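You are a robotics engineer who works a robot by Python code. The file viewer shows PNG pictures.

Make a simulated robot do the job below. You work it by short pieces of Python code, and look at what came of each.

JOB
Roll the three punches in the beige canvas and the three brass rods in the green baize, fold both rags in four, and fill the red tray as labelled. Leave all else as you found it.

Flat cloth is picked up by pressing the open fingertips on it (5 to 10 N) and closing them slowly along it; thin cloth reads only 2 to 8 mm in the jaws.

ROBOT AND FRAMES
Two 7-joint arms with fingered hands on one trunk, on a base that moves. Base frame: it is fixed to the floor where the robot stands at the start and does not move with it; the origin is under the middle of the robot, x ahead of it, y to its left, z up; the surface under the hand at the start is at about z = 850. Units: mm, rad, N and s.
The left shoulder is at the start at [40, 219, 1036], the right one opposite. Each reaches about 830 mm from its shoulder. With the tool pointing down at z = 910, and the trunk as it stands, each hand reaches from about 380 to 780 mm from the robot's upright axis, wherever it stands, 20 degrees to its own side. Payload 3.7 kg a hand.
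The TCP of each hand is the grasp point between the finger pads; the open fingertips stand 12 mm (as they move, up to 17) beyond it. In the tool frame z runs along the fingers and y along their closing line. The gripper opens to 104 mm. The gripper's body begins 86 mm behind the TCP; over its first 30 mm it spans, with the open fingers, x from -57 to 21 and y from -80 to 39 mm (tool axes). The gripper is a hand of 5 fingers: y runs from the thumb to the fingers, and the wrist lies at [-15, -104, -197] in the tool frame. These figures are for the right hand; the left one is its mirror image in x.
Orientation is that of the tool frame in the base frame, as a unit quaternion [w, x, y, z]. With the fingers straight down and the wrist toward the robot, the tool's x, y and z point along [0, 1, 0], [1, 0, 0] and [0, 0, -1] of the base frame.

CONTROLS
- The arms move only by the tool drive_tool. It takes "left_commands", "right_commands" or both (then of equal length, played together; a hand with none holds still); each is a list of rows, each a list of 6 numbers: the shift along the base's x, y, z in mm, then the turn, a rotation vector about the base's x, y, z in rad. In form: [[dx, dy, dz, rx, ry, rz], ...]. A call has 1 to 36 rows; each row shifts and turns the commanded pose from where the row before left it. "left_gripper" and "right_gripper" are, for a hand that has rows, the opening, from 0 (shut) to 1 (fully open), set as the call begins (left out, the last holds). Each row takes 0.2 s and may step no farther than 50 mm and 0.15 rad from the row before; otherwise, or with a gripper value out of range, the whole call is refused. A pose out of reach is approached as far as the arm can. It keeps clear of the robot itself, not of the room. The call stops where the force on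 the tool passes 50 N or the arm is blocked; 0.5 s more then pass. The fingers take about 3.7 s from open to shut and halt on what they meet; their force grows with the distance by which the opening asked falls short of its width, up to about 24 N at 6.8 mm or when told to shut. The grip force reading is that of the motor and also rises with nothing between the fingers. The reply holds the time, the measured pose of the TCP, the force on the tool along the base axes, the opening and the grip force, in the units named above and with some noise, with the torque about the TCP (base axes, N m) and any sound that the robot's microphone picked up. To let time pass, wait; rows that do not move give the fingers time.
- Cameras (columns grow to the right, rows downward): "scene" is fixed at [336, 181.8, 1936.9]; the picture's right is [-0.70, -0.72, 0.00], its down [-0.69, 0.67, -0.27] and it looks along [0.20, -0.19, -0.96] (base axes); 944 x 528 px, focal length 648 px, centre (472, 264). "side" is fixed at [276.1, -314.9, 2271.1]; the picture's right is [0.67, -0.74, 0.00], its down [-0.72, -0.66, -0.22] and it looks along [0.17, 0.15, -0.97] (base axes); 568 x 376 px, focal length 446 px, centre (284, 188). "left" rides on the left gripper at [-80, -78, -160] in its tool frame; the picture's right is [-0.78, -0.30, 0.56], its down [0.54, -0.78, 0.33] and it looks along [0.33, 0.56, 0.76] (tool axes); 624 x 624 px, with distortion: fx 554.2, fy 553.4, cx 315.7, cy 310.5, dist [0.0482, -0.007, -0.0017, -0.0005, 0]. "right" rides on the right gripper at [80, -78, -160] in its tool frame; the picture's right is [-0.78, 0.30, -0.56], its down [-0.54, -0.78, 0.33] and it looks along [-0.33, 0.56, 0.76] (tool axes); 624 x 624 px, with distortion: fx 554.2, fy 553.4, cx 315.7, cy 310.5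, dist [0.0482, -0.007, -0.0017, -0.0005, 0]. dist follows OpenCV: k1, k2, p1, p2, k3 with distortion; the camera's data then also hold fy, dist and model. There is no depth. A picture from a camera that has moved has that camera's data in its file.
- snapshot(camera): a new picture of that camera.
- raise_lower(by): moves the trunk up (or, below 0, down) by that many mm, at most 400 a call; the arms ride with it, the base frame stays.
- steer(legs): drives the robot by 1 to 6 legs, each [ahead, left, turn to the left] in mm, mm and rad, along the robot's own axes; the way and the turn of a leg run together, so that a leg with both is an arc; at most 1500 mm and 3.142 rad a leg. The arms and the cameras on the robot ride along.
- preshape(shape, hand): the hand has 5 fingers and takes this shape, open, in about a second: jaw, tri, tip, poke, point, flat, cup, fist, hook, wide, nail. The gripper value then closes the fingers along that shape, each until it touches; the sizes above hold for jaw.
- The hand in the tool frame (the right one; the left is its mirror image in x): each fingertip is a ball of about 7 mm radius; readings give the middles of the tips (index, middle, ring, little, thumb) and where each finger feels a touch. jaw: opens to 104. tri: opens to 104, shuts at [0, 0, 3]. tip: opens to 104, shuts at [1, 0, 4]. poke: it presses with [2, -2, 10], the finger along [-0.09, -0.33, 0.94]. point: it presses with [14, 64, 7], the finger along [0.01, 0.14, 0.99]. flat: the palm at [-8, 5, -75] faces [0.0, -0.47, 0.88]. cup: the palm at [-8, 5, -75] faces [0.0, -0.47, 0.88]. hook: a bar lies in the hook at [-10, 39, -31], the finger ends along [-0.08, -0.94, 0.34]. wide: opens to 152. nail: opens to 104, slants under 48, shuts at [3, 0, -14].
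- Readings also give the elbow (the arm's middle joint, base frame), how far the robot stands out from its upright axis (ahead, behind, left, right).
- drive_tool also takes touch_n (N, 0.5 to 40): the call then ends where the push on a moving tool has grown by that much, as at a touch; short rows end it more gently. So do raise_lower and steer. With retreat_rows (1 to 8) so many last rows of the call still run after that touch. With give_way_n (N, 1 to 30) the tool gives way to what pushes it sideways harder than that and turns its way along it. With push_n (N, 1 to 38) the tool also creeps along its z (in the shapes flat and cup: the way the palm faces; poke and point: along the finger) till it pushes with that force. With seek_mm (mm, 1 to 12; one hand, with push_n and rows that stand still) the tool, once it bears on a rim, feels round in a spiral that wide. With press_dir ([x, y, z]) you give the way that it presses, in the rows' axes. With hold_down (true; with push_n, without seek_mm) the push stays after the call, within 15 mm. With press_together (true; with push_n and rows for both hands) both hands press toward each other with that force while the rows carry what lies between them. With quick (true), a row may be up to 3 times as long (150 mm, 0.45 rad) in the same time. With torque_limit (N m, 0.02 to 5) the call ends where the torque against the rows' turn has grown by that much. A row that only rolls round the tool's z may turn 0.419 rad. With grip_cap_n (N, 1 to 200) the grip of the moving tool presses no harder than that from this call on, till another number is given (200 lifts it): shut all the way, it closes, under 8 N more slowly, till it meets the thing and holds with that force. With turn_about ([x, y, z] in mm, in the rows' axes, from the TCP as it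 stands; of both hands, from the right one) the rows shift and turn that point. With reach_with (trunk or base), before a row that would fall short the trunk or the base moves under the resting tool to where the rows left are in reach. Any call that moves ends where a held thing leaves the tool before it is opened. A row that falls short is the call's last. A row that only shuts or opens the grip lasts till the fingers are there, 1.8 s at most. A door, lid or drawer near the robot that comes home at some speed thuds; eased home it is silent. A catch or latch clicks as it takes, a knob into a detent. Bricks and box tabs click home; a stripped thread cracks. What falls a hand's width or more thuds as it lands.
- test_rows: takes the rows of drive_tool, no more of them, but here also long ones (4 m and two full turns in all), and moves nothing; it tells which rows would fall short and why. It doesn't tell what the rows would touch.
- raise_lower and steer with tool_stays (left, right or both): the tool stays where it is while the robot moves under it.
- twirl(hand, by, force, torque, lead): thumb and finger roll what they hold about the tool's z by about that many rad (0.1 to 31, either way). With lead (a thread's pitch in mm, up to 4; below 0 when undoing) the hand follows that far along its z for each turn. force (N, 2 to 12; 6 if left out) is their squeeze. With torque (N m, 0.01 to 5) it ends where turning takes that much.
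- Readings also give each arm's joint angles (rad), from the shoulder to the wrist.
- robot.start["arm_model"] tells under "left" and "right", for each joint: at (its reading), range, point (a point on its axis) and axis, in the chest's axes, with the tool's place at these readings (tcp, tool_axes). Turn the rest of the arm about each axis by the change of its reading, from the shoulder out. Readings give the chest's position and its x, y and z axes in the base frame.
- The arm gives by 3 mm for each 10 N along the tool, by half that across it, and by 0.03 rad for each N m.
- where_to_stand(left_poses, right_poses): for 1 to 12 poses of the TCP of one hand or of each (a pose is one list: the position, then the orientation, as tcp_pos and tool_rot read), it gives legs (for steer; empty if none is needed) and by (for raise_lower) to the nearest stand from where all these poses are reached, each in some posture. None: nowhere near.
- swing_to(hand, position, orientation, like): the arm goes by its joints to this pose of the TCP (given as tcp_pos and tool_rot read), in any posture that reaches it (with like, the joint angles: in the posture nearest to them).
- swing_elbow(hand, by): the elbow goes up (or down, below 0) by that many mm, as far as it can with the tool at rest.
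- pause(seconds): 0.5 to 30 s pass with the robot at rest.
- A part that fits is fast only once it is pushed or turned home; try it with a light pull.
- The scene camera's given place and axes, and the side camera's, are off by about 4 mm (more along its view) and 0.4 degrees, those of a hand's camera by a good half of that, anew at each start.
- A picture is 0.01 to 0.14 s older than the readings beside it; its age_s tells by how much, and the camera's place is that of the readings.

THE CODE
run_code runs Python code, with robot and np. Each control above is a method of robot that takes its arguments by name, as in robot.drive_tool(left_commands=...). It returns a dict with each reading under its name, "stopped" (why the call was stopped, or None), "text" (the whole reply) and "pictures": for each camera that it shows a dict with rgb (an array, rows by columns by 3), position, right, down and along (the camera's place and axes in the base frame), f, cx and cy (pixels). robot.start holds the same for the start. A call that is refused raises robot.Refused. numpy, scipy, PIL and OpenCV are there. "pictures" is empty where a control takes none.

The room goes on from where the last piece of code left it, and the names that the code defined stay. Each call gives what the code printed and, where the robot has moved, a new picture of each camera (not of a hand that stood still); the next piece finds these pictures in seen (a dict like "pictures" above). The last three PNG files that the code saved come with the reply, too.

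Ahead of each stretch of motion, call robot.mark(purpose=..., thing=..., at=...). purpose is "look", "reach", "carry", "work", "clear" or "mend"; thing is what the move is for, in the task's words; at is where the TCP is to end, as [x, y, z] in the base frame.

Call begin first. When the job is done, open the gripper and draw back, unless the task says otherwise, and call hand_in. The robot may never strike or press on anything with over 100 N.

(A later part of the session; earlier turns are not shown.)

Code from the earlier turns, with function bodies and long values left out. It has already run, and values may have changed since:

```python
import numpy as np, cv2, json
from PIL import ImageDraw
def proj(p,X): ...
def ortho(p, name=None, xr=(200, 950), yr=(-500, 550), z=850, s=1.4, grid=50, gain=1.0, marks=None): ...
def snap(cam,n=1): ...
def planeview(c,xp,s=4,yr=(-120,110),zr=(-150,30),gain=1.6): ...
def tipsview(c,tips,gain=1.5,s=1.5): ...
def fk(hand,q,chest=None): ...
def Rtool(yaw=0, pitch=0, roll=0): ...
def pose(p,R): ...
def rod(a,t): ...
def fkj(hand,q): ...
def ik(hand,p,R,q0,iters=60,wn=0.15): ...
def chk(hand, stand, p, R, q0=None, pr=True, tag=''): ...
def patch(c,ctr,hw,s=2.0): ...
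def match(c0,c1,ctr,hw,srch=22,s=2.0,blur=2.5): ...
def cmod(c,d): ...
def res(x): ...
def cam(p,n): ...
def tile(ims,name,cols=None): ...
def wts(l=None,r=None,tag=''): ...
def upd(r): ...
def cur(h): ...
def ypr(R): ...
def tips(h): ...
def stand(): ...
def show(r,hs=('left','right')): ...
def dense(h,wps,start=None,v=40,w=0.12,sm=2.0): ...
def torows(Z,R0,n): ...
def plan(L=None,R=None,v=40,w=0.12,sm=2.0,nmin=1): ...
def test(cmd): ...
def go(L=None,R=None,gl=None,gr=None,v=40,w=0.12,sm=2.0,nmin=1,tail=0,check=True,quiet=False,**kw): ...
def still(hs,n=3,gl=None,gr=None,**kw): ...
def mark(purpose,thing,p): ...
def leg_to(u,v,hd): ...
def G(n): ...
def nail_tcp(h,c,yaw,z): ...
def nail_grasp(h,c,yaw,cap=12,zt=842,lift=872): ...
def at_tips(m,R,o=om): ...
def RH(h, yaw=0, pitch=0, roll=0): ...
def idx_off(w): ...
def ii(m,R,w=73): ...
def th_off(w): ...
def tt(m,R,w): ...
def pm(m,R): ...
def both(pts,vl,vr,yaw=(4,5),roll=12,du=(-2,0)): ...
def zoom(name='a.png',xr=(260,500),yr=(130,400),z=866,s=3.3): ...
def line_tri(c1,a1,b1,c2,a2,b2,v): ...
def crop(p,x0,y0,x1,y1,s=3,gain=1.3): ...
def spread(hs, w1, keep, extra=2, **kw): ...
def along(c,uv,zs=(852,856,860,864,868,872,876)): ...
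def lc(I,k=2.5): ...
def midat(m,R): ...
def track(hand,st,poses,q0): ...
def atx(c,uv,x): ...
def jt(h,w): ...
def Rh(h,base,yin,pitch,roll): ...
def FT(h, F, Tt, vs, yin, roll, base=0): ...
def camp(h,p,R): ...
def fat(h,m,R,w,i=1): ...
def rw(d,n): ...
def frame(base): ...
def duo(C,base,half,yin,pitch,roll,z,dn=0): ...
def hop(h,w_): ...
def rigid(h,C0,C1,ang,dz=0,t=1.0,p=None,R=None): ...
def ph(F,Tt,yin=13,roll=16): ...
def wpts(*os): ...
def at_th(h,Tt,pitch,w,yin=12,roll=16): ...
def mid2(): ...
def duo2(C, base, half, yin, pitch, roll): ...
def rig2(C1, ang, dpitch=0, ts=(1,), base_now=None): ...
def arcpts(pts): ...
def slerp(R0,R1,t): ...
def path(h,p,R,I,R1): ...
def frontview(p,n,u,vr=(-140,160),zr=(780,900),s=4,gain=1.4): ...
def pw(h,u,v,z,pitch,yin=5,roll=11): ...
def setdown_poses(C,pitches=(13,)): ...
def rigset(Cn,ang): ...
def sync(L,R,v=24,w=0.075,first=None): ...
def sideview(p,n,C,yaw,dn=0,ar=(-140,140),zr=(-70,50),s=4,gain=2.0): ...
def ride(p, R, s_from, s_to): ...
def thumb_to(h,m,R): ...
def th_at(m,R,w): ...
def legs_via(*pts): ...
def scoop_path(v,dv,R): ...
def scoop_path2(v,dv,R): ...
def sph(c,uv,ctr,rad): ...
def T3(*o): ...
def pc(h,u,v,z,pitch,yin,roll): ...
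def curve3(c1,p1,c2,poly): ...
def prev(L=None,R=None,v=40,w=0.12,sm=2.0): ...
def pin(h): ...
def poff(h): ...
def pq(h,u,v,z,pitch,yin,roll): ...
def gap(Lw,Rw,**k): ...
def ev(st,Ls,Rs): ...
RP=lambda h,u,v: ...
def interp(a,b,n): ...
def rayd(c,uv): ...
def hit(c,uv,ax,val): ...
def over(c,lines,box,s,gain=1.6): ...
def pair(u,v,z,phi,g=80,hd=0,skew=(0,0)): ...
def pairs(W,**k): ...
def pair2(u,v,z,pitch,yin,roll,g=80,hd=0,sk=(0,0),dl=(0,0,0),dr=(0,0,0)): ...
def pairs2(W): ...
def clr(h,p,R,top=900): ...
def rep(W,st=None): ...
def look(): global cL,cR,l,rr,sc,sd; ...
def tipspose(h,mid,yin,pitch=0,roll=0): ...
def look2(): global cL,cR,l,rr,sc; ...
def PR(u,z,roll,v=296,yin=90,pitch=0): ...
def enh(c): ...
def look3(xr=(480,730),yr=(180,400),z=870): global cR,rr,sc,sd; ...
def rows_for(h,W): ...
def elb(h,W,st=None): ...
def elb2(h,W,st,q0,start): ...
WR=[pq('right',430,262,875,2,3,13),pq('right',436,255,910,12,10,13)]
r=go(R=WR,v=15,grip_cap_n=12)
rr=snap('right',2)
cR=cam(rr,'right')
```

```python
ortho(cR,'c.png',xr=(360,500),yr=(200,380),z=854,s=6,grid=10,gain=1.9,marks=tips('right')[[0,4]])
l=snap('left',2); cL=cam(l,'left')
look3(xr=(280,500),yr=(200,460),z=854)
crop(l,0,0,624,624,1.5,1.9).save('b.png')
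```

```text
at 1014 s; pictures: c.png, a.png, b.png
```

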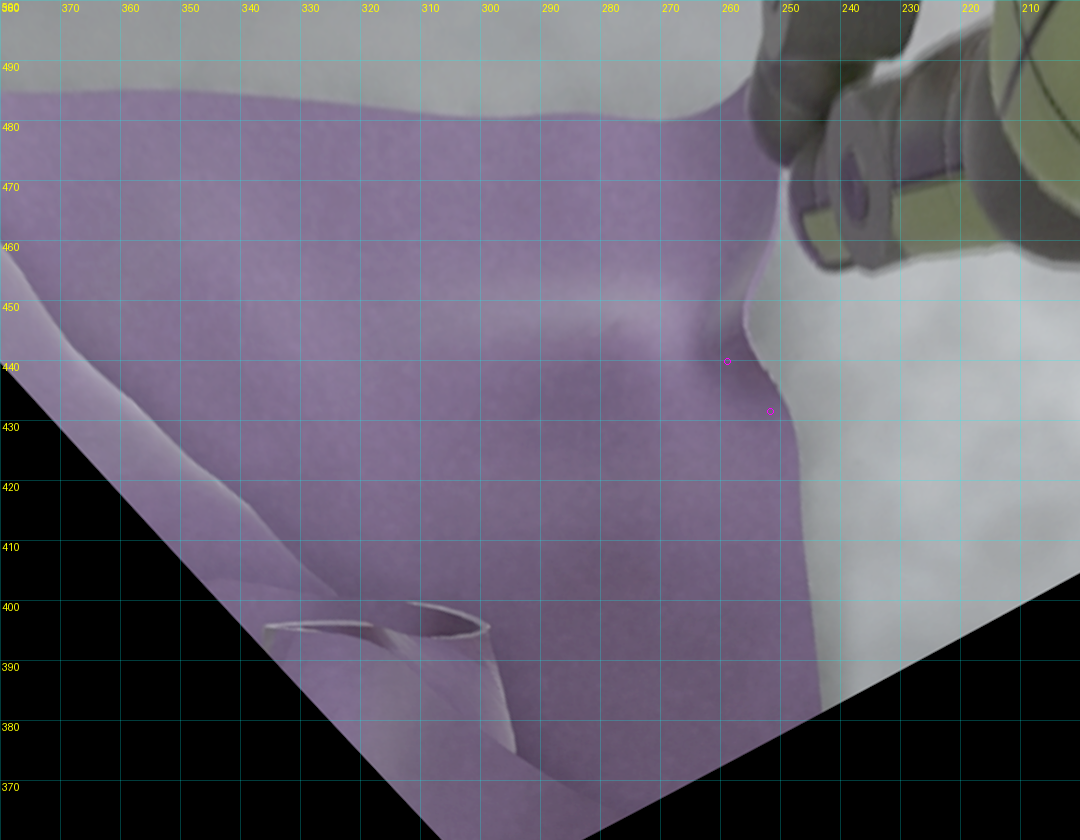

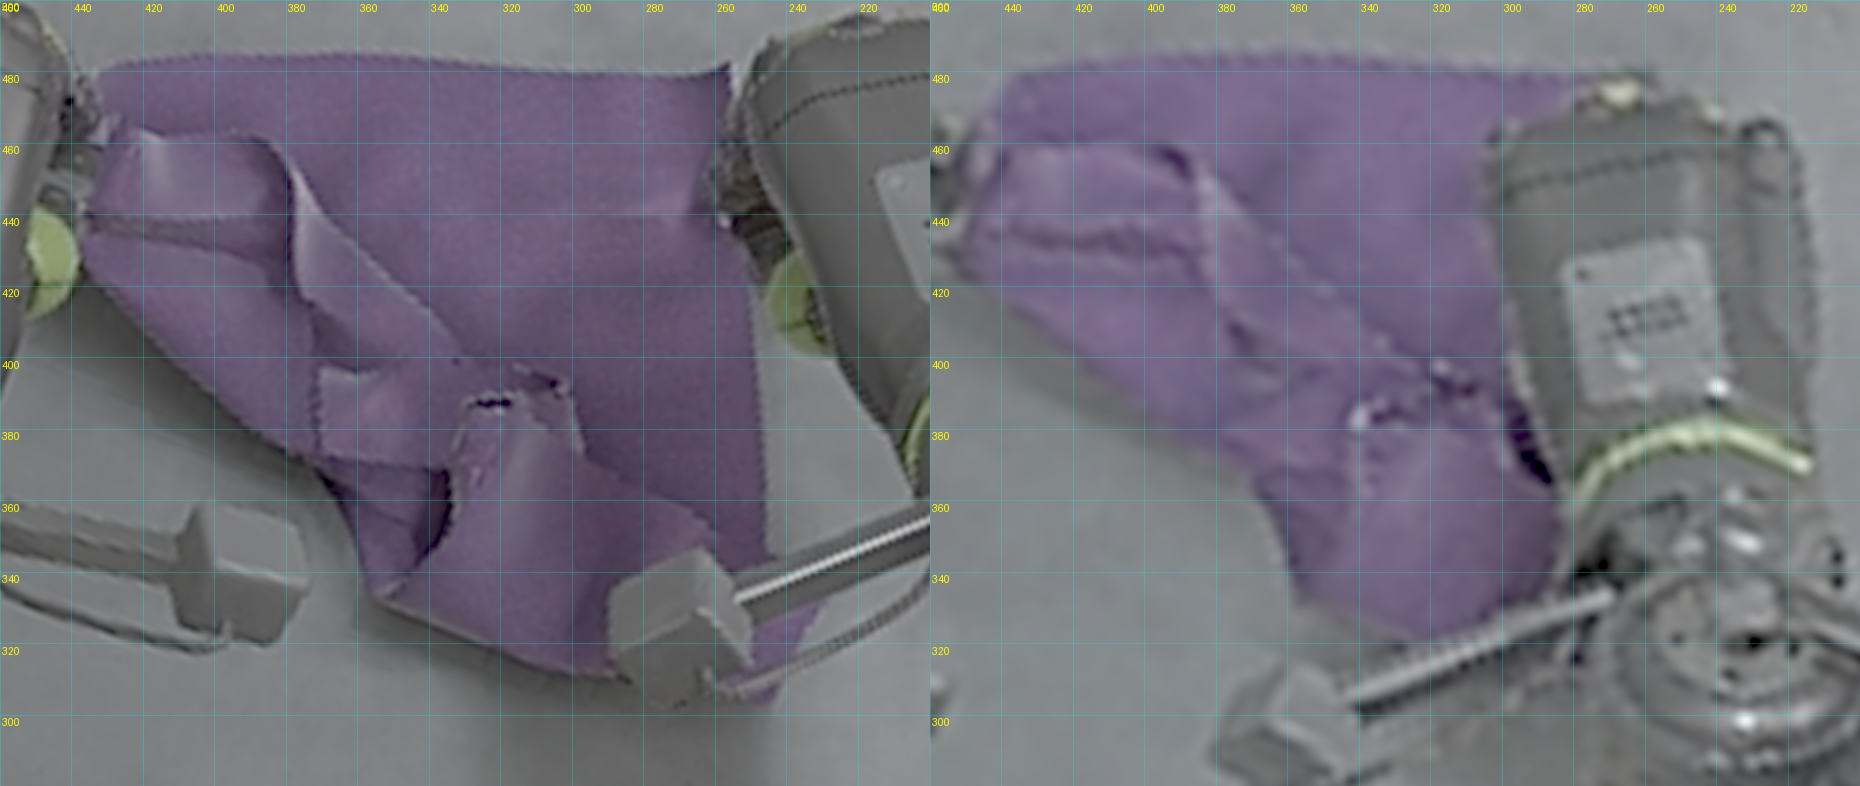

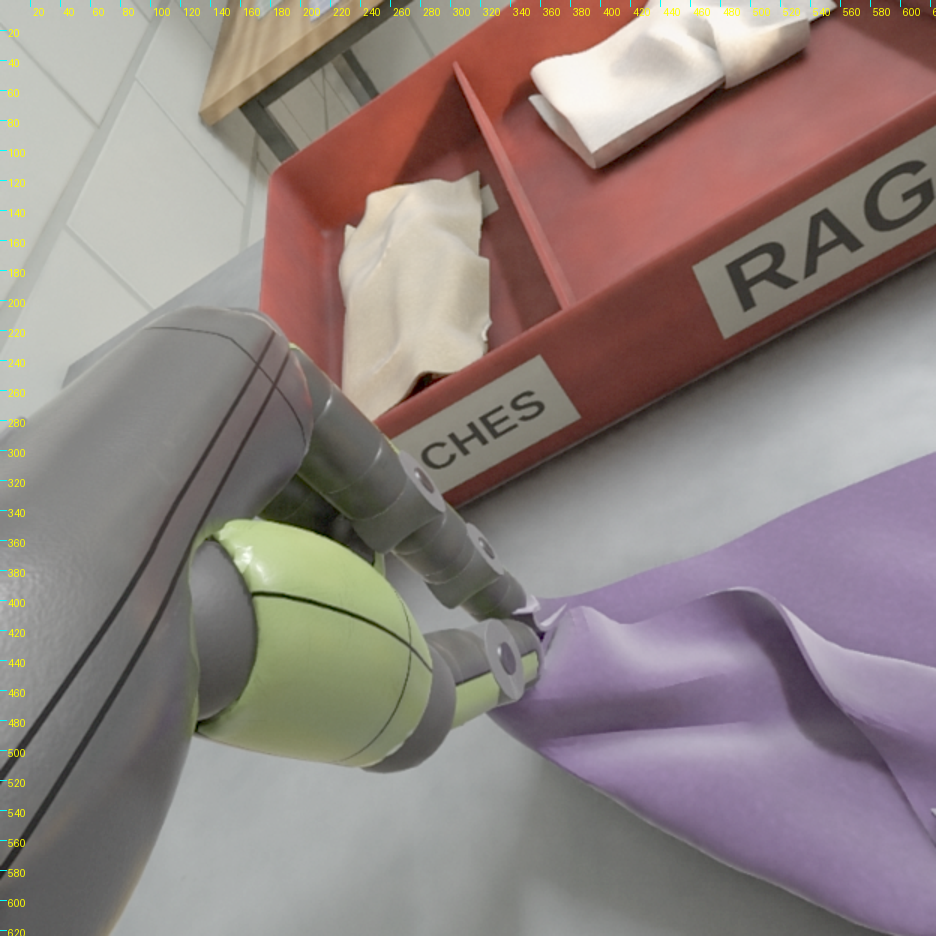

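```python
mark('mend','purple rag',(455,262,880))
WR=[tipspose('right',(446,238,900),16,5,8)]
r=go(R=WR,gr=30/104,v=15,tail=2)
rr=snap('right',3); cR=cam(rr,'right'); sc_=snap('scene',6); sc=cam(sc_,'scene'); sd_=snap('side',6); sd=cam(sd_,'side')
tile([crop(rr,150,220,400,470,3.6,2.0),crop(sc_,410,280,480,350,12.8,2.0)],'b.png',2)
```

```text
t 1015.2 stopped None stand [-147.  108.    0. 1159.] {'left_mean force': [-0.36, -0.05, -0.75], 'right_mean force': [-0.42, -0.18, 0.48], "right joints allow a turn about the tool's z of": [1.047, -1.222]}
  right [445.1 237.1 901.5] ypr [16.   5.2  7.8] F [-0.5 -0.2  0.9] M [-0.03 -0.01 -0.03] w 32.9 gf 0.1 el [ 200.  -99. 1086.] q [ 1.33  0.02 -1.44  1.19  0.76 -1.04  1.06]
at 1015 s; pictures: scene, right, side, b.png
```

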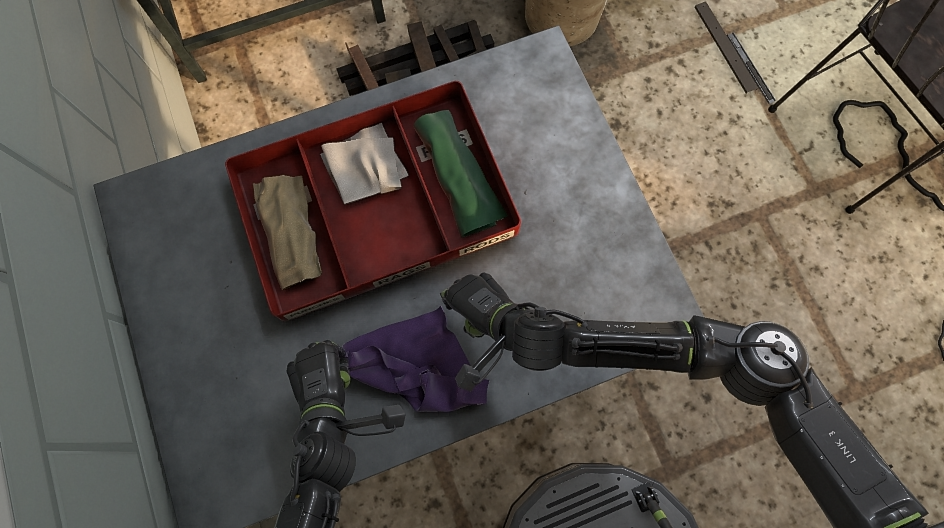

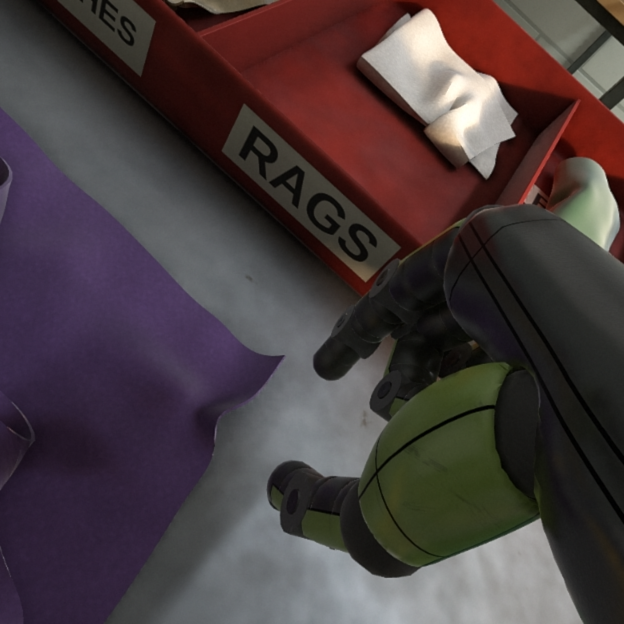

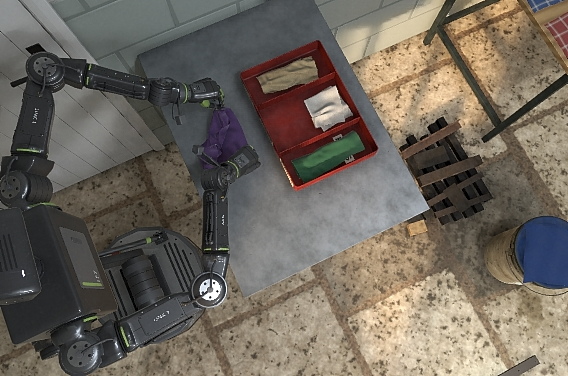

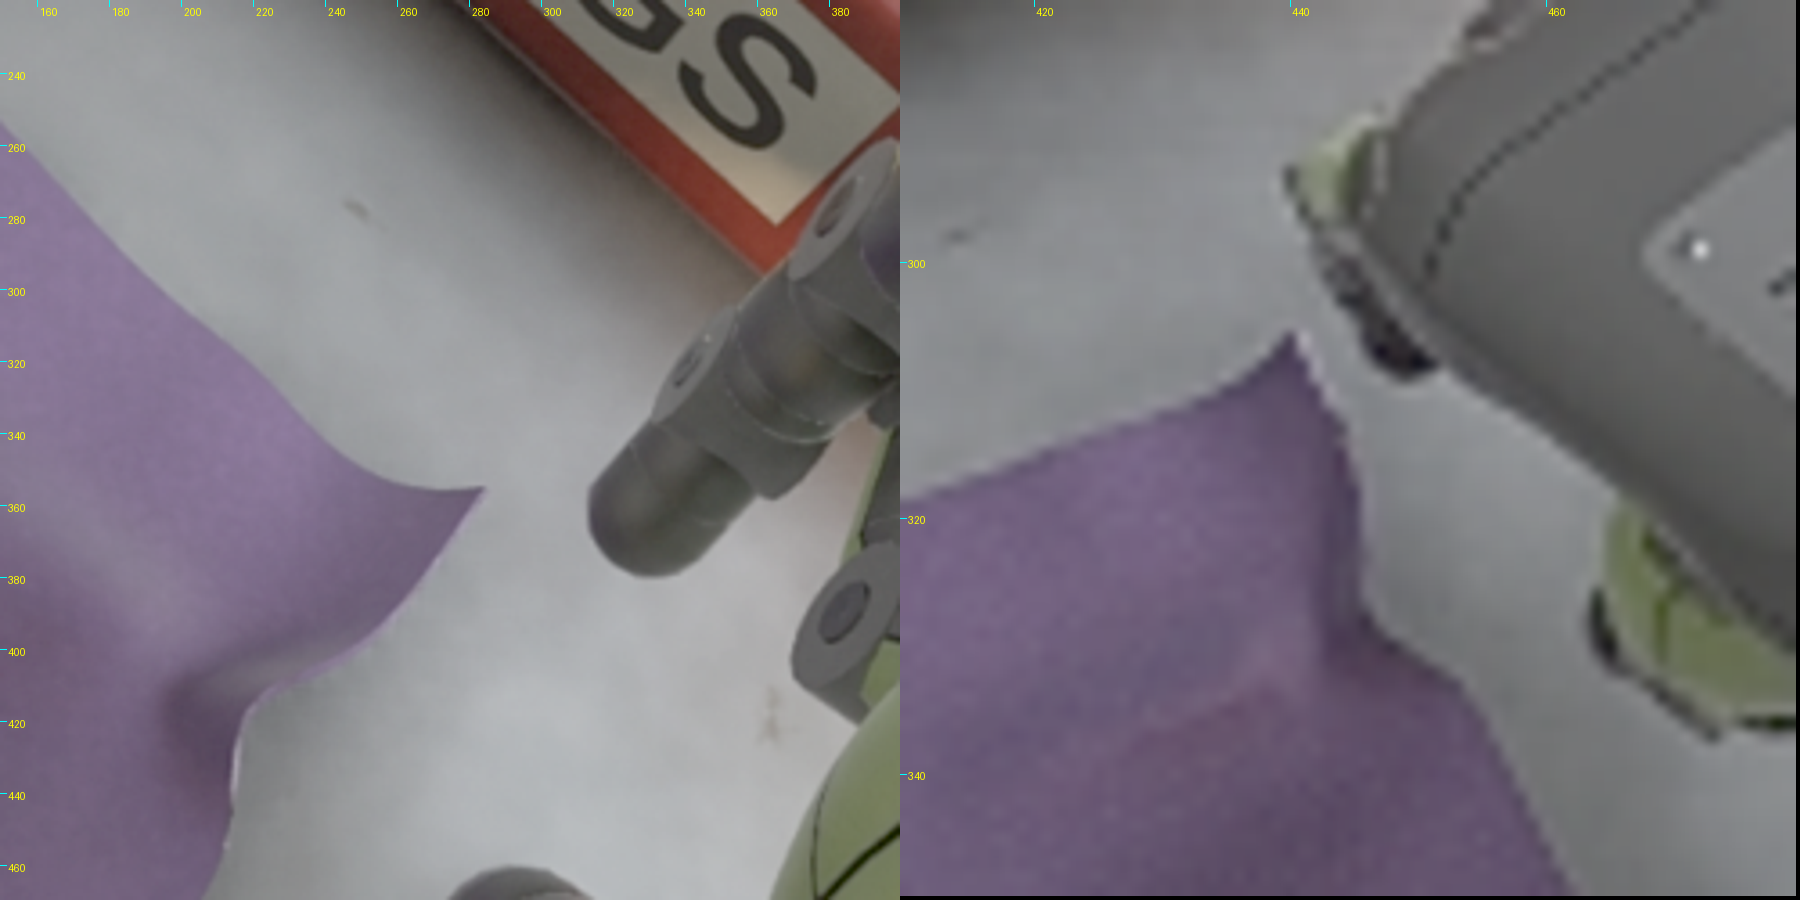

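```python
print('ref spot',T3((cR,(248.5,277.5)),(sc,(413.9,298.0))), hit(cR,(248.5,277.5),2,851), hit(sc,(413.9,298.0),2,851))
print('corner',T3((cR,(284.5,355)),(sc,(440.2,305.0))))
print('ridge end',T3((cR,(219,417)),(sc,(445.8,327.5))))
print('side base',T3((cR,(213,455)),(sc,(453.5,333.0))))
for z in (853,860,865,870): print(z,hit(cR,(284.5,355),2,z).round(1),hit(sc,(440.2,305.0),2,z).round(1))
```

```text
ref spot (array([512., 291., 853.]), [array([-3. , -1.8]), array([ 0.8, -0.5])]) [514.5 289.9 851. ] [512.4 293.  851. ]
corner (array([480., 255., 871.]), [array([-2.6, -2.4]), array([ 0.8, -0.3])])
ridge end (array([442., 259., 863.]), [array([-3.8, -3.5]), array([ 1.1, -0.4])])
side base (array([428., 251., 864.]), [array([-2.6, -3. ]), array([ 0.9, -0.2])])
853 [492.5 251.9 853. ] [483.7 255.5 853. ]
860 [487.4 252.4 860. ] [482.2 255.8 860. ]
865 [483.7 252.8 865. ] [481.1 256.  865. ]
870 [480.1 253.1 870. ] [480.  256.1 870. ]
at 1015 s; pictures: none, as the robot has not moved
```

```python
Lp=pq('left',447,436,908,15,22,12)
tr=elb('left',[Lp]); print('left el',np.round(tr[-1][2]))
def wr(h,p,R): return p+R@np.array([-15 if h=='right' else 15,-104,-197])
print('Lcam',np.round(camp('left',*Lp)),'Lwrist',np.round(wr('left',*Lp)))
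for yin,pitch,roll in [(-20,2,10),(-30,2,10),(-30,2,18),(-40,2,10),(-40,2,20),(-30,8,18),(-45,8,20)]:
    Pp=tipspose('right',(471,259,859),yin,pitch,roll)
    t=robot.test_rows(right_commands=rows_for('right',[tipspose('right',(465,255,885),yin/2,pitch,roll),Pp]))['text'].split('\n')[0]
    print(yin,pitch,roll,'cam',np.round(camp('right',*Pp)),'wrist',np.round(wr('right',*Pp)),'cam-cam',int(np.linalg.norm(camp('right',*Pp)-camp('left',*Lp))),'w-Lcam',int(np.linalg.norm(wr('right',*Pp)-camp('left',*Lp))),t[:200])
```

```text
left el [  42.  584. 1044.]
Lcam [ 321.  441. 1060.] Lwrist [ 332.  545. 1069.]
-20 2 10 cam [ 409.  335. 1030.] wrist [ 350.  251. 1049.] cam-cam 140 w-Lcam 192 every row is in reach
-30 2 10 cam [ 424.  345. 1030.] wrist [ 350.  272. 1049.] cam-cam 143 w-Lcam 171 right hand would fall short: row 2 (row 2: joint 2 at its end (1 is at the shoulder); short by 6.0 mm and 0.052 rad; no clear posture reaches the last pose from here; it does with the base 100.0 mm ah
-30 2 18 cam [ 411.  324. 1035.] wrist [ 338.  249. 1040.] cam-cam 149 w-Lcam 193 every row is in reach
-40 2 10 cam [ 439.  352. 1030.] wrist [ 355.  292. 1049.] cam-cam 150 w-Lcam 152 right hand would fall short: row 2 (row 2: joint 2 at its end (1 is at the shoulder); short by 16.0 mm and 0.209 rad; no clear posture reaches the last pose from here; it does with the base 100.0 mm a
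-40 2 20 cam [ 419.  328. 1036.] wrist [ 334.  267. 1037.] cam-cam 150 w-Lcam 175 every row is in reach
-30 8 18 cam [ 396.  333. 1025.] wrist [ 322.  258. 1027.] cam-cam 135 w-Lcam 185 every row is in reach
-45 8 20 cam [ 413.  345. 1026.] wrist [ 322.  292. 1025.] cam-cam 136 w-Lcam 152 right hand would fall short: row 2 (row 2: joint 2 at its end (1 is at the shoulder); short by 6.0 mm and 0.087 rad; no clear posture reaches the last pose from here; it does with the base 100.0 mm ah
at 1015 s; pictures: scene, side
```

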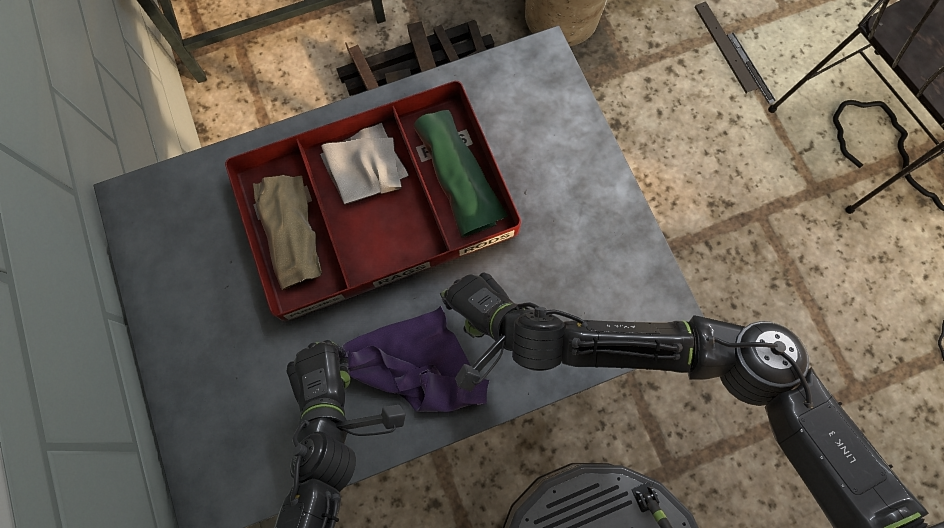

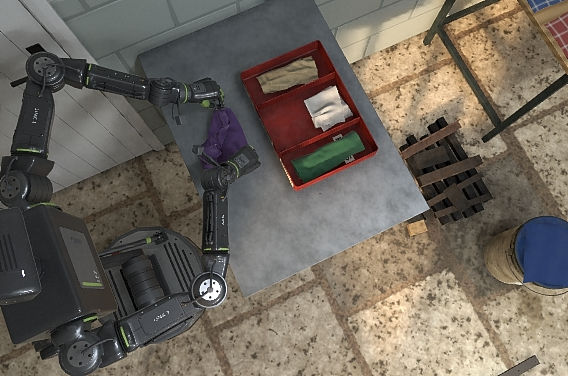

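```python
mark('reach','purple rag',(470,258,860))
WR=[tipspose('right',(460,248,896),-12,3,15),tipspose('right',(470,258.5,886),-37,1,20)]
prev(None,WR)
r=go(R=WR,v=15)
print(tips('right')[[0,4]])
rr=snap('right',3); cR=cam(rr,'right'); sc_=snap('scene',4); sc=cam(sc_,'scene')
I=crop(rr,200,280,450,530,3.6,2.0); D=ImageDraw.Draw(I)
for P_,col in [(tips('right')[0]-[0,0,25],'red'),(tips('right')[4]-[0,0,25],'blue'),(np.array([480,253.3,870]),'yellow')]:
    x,y=(proj(cR,P_)-[200,280]+.5)*3.6; D.ellipse([x-5,y-5,x+5,y+5],outline=col)
I.save('b.png')
```

```text
right err 0.0 margin 0.08 elbows [[203, -96, 1083], [201, -83, 1079], [198, -56, 1082], [190, -21, 1085], [180, 9, 1088]]
cam dist [113, 109, 102, 97, 95, 95, 97, 102, 105] tcp dist [197, 196, 193, 190, 188, 185, 182, 179, 178]
t 1017.7 stopped None stand [-147.  108.    0. 1159.] {"right joints allow a turn about the tool's z of": [0.0, -1.396]}
  right [470.1 257.8 887.7] ypr [-37.    1.2  19.9] F [-0.6 -0.3  0.5] M [ 0.02 -0.05  0.01] w 31.8 gf 0.1 el [ 177.    6. 1088.] q [ 1.32 -0.32 -1.46  0.76  0.54 -1.36  1.94]
[[490.40195565 244.43805624 884.91488095]
 [452.22330222 272.35863903 884.11395681]]
at 1018 s; pictures: scene, right, side, b.png
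```

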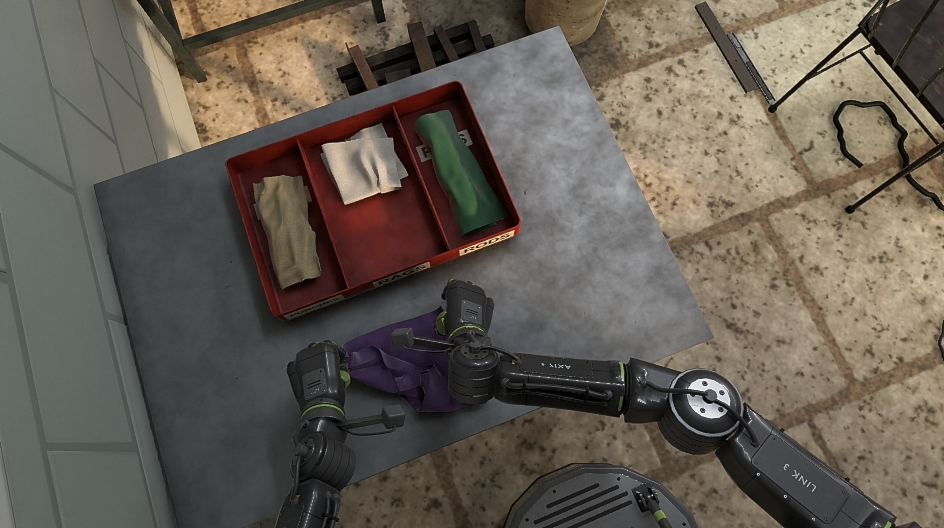

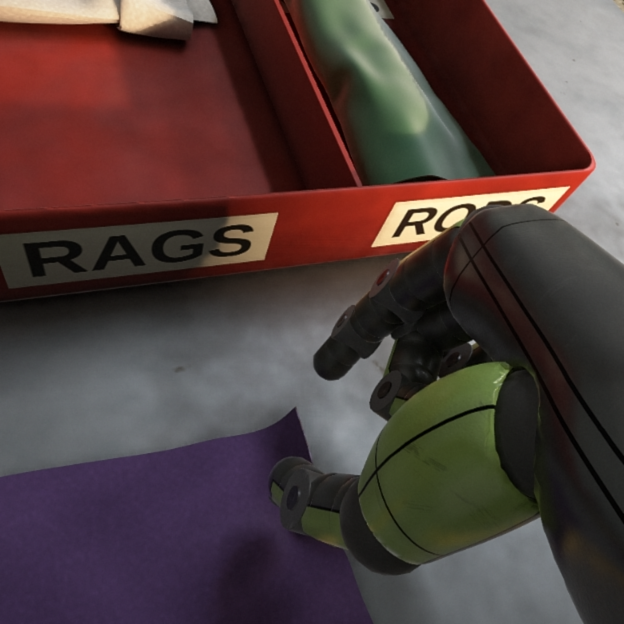

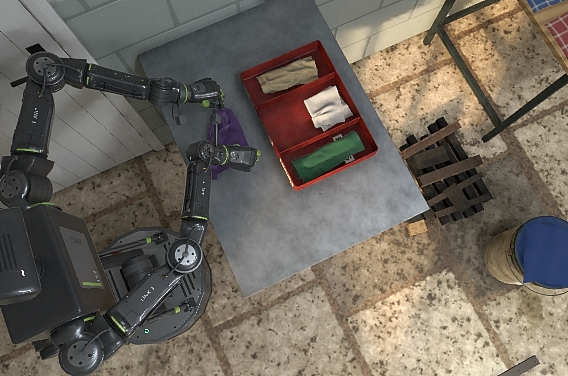

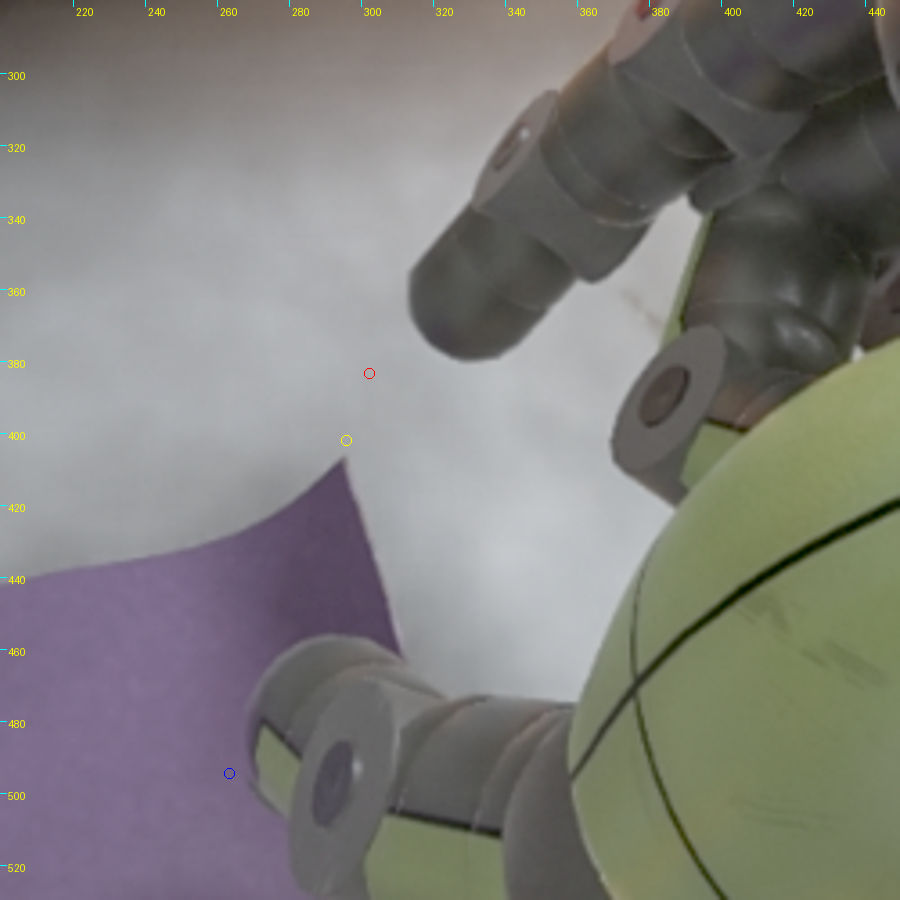

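```python
r=upd(robot.drive_tool(right_commands=rw((-2.5,-0.5,-22),4)+[[0.]*6])); show(r,('right',))
r=upd(robot.drive_tool(right_commands=[[0.]*6]*5,push_n=3,press_dir=[0,0,-1])); show(r,('right',))
print(tips('right')[[0,4]])
rr=snap('right',2); cR=cam(rr,'right'); I1=crop(rr,200,280,450,530,3.6,2.0)
I1.save('b.png')
```

```text
t 1019.0 stopped None stand [-147.  108.    0. 1159.] {"right joints allow a turn about the tool's z of": [0.0, -1.396]}
  right [467.5 258.1 866.2] ypr [-36.9   1.2  19.9] F [-0.4 -0.3  0.7] M [ 0.02 -0.    0.01] w 31.8 gf 0.0 el [ 173.    9. 1076.] q [ 1.28 -0.32 -1.48  0.74  0.51 -1.32  1.96]
t 1020.1 stopped None stand [-147.  108.    0. 1159.] {'left_mean force': [-0.41, -0.01, -0.73], 'right_mean force': [-0.45, -0.05, 0.85], 'right_touch': [None, None, None, None, [-5.9, -25.4, 11.0]], "right joints allow a turn about the tool's z of": [0.0, -1.396]}
  right [468.  257.8 862.3] ypr [-36.8   1.1  20. ] F [-0.6 -0.4  2.8] M [0.08 0.07 0.04] w 31.5 gf 0.1 el [ 172.   10. 1075.] q [ 1.27 -0.33 -1.48  0.73  0.51 -1.32  1.96]
[[487.96657462 245.52846809 858.42707932]
 [450.00652018 272.26986814 858.7300471 ]]
at 1020 s; pictures: scene, right, side, b.png
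```

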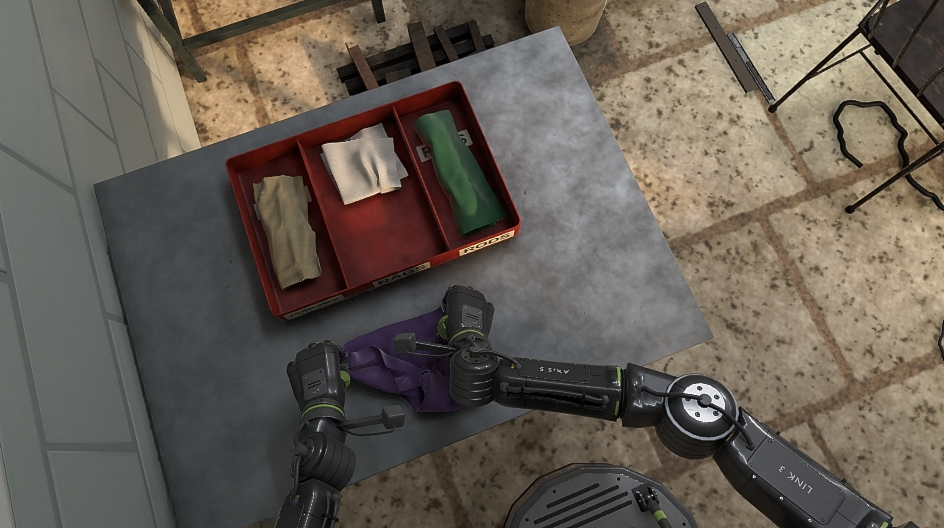

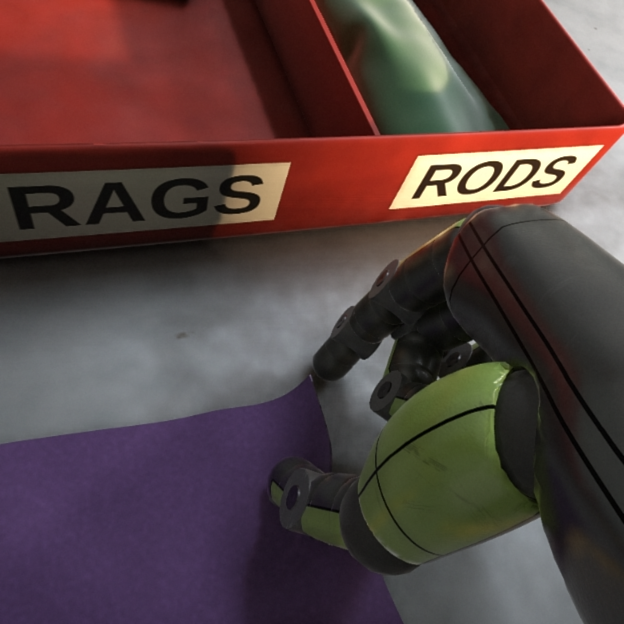

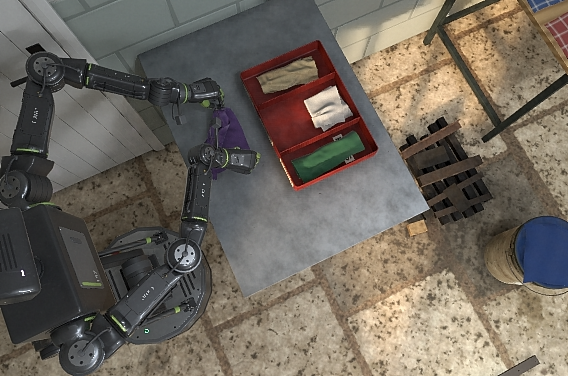

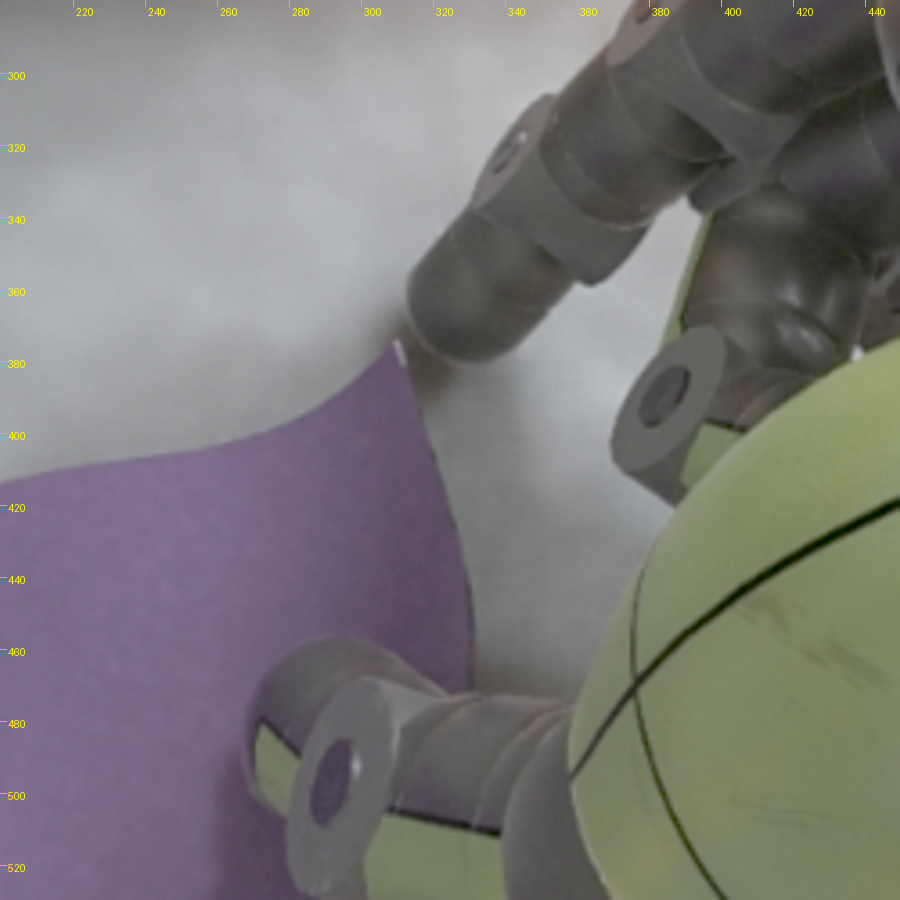

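```python
for z in (853,857,860,865,870): print(z,hit(cR,(310,374),2,z).round(1))
print(proj(cR,np.array([478.5,253,870])), proj(cR,tips('right')[0]))
sd_=snap('side',6); sc_=snap('scene',6)
tile([crop(sc_,410,280,480,350,10,2.0),crop(sd_,225,130,275,180,14,2.0)],'a.png',2)
```

```text
853 [484.8 247.4 853. ]
857 [483.3 249.1 857. ]
860 [482.1 250.3 860. ]
865 [480.2 252.3 865. ]
870 [478.3 254.4 870. ]
[313.49349908 372.79227888] [315.6441786  359.39341821]
at 1020 s; pictures: a.png
```

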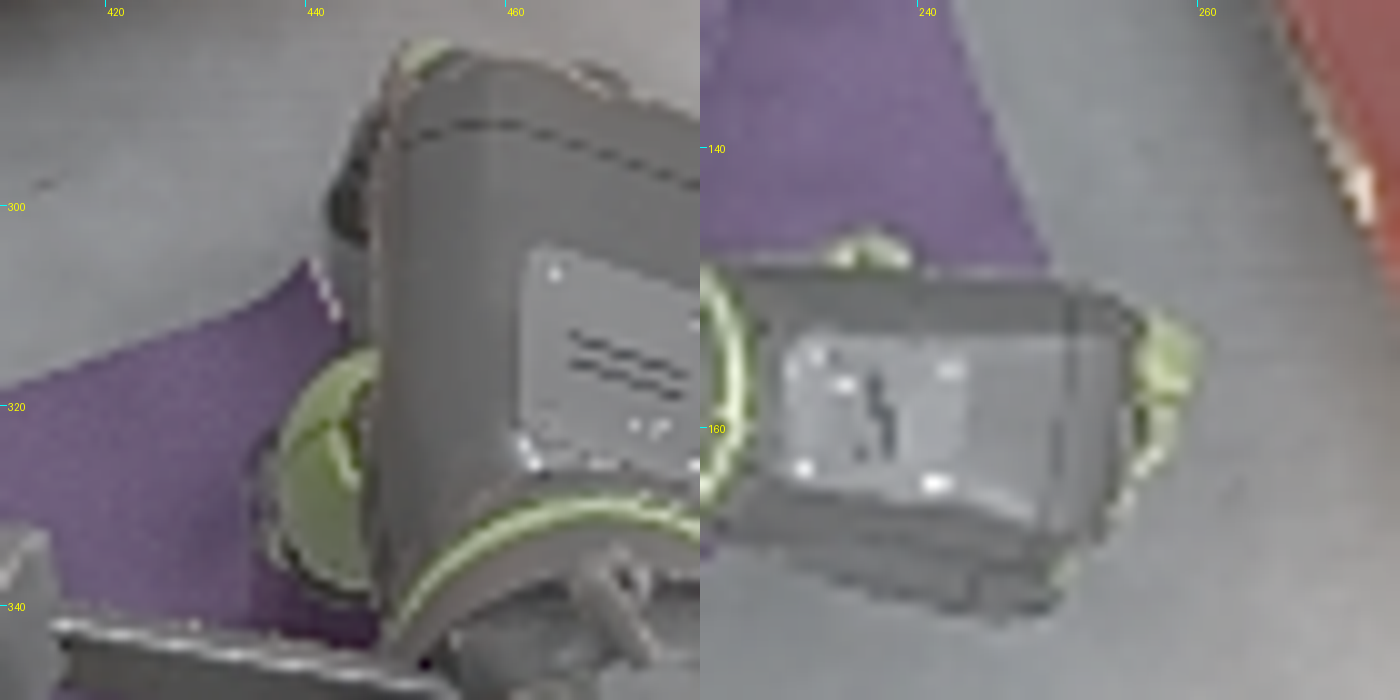

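```python
r=upd(robot.drive_tool(right_commands=rw((0,0,0.8),1)+[[0.]*6]*5,right_gripper=0,grip_cap_n=12)); show(r,('right',))
print(tips('right')[[0,4]])
rr=snap('right',2); cR=cam(rr,'right'); crop(rr,200,280,450,530,3.6,2.0).save('b.png')
```

```text
t 1023.4 stopped None stand [-147.  108.    0. 1159.] {'left_mean force': [-0.43, -0.05, -0.76], 'right_mean force': [-0.5, 0.26, 2.4], "right joints allow a turn about the tool's z of": [0.0, -1.396]}
  right [467.5 257.3 862.2] ypr [-36.9   1.2  19.9] F [-0.5 -0.   2.2] M [ 0.02 -0.02  0.  ] w 0.0 gf 12.4 el [ 172.    9. 1074.] q [ 1.27 -0.33 -1.48  0.74  0.51 -1.32  1.96]
[[472.86986797 257.6775533  859.39780254]
 [462.6392982  261.390048   859.73369721]]
at 1023 s; pictures: scene, right, side, b.png
```

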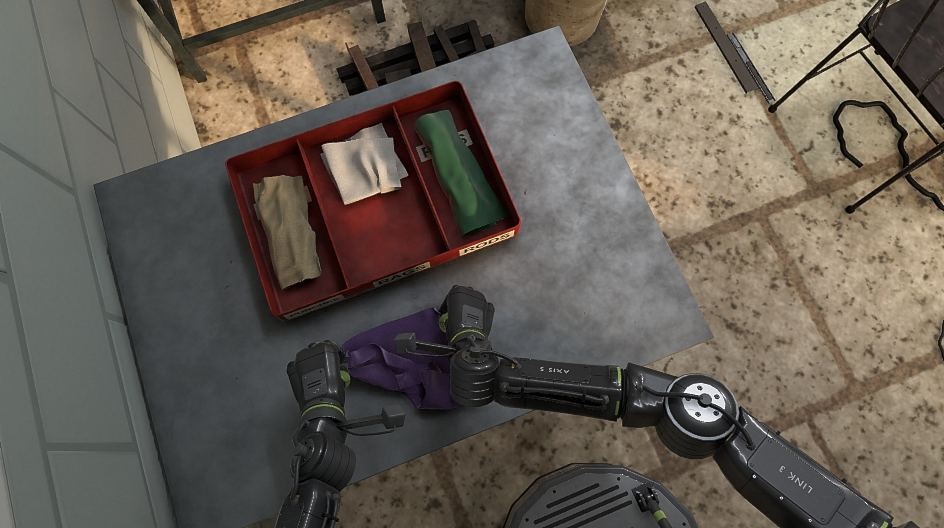

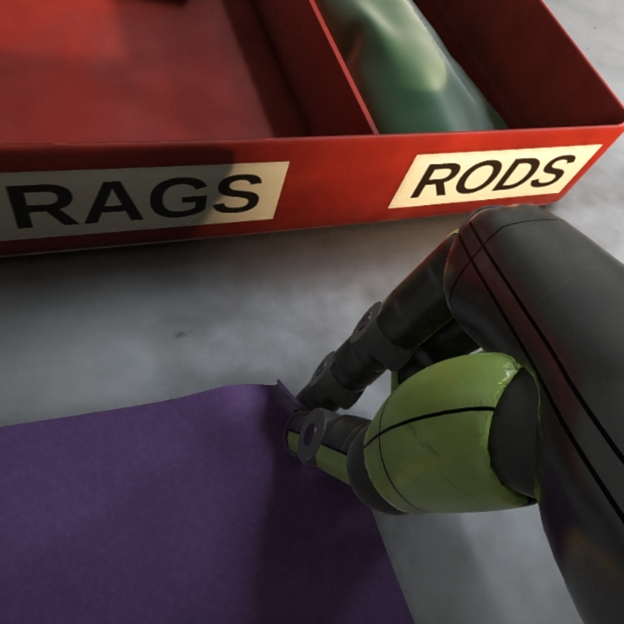

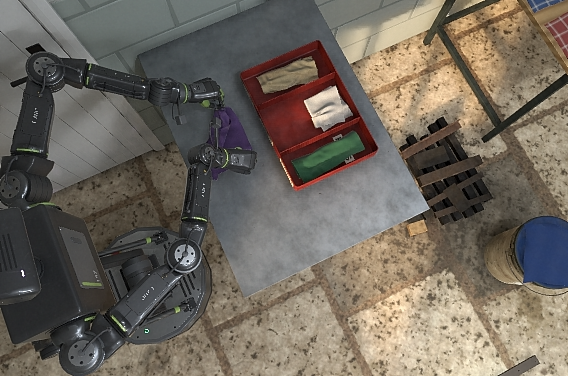

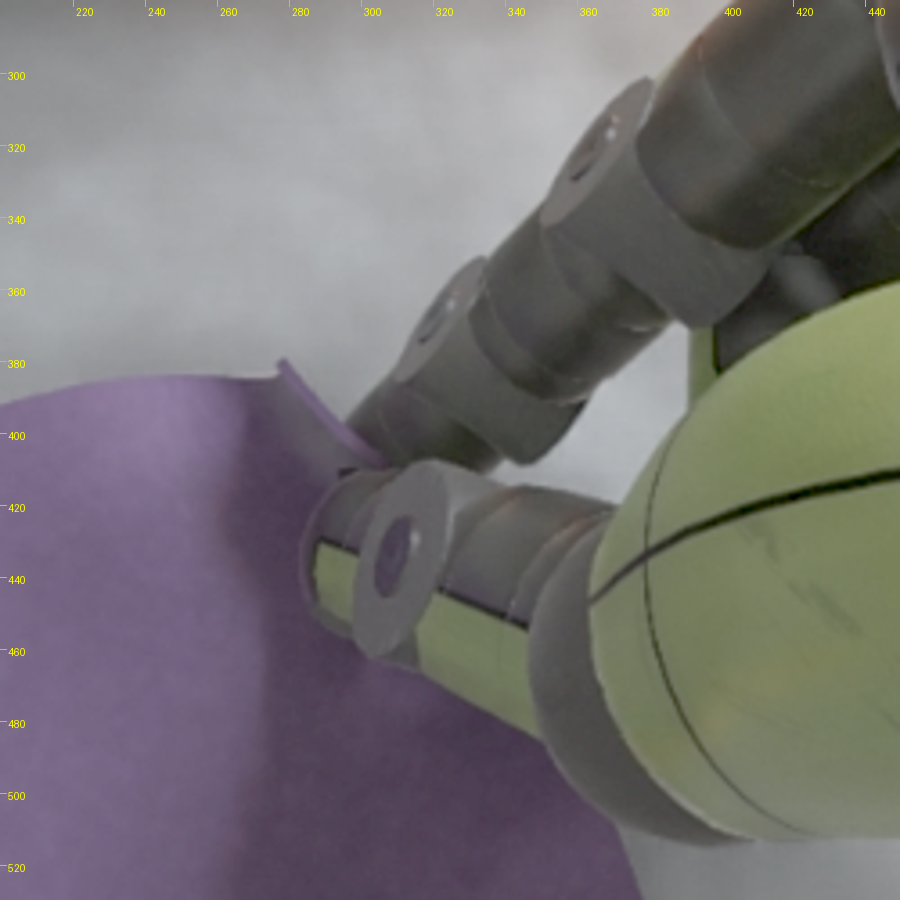

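```python
mark('carry','purple rag',(380,170,1130))
WR=[pq('right',467,260,875,-0+2,-33,20),pq('right',455,254,912,10,-8,18)]
r=go(R=WR,v=15)
print(tips('right')[[0,4]])
rr=snap('right',2); cR=cam(rr,'right')
crop(rr,0,0,624,624,1.5,1.9).save('b.png')
```

```text
t 1025.1 stopped None stand [-147.  108.    0. 1159.] {"right joints allow a turn about the tool's z of": [0.873, -0.873]}
  right [455.4 253.  914.7] ypr [-8.   9.9 18.2] F [-0.6 -0.   0.7] M [-0.02 -0.01 -0.02] w 0.0 gf 5.5 el [ 199.  -78. 1091.] q [ 1.35 -0.04 -1.52  1.21  0.53 -1.17  1.66]
[[460.46538144 255.53592886 912.74498163]
 [449.56178135 254.26305162 911.358876  ]]
at 1025 s; pictures: scene, right, side, b.png
```

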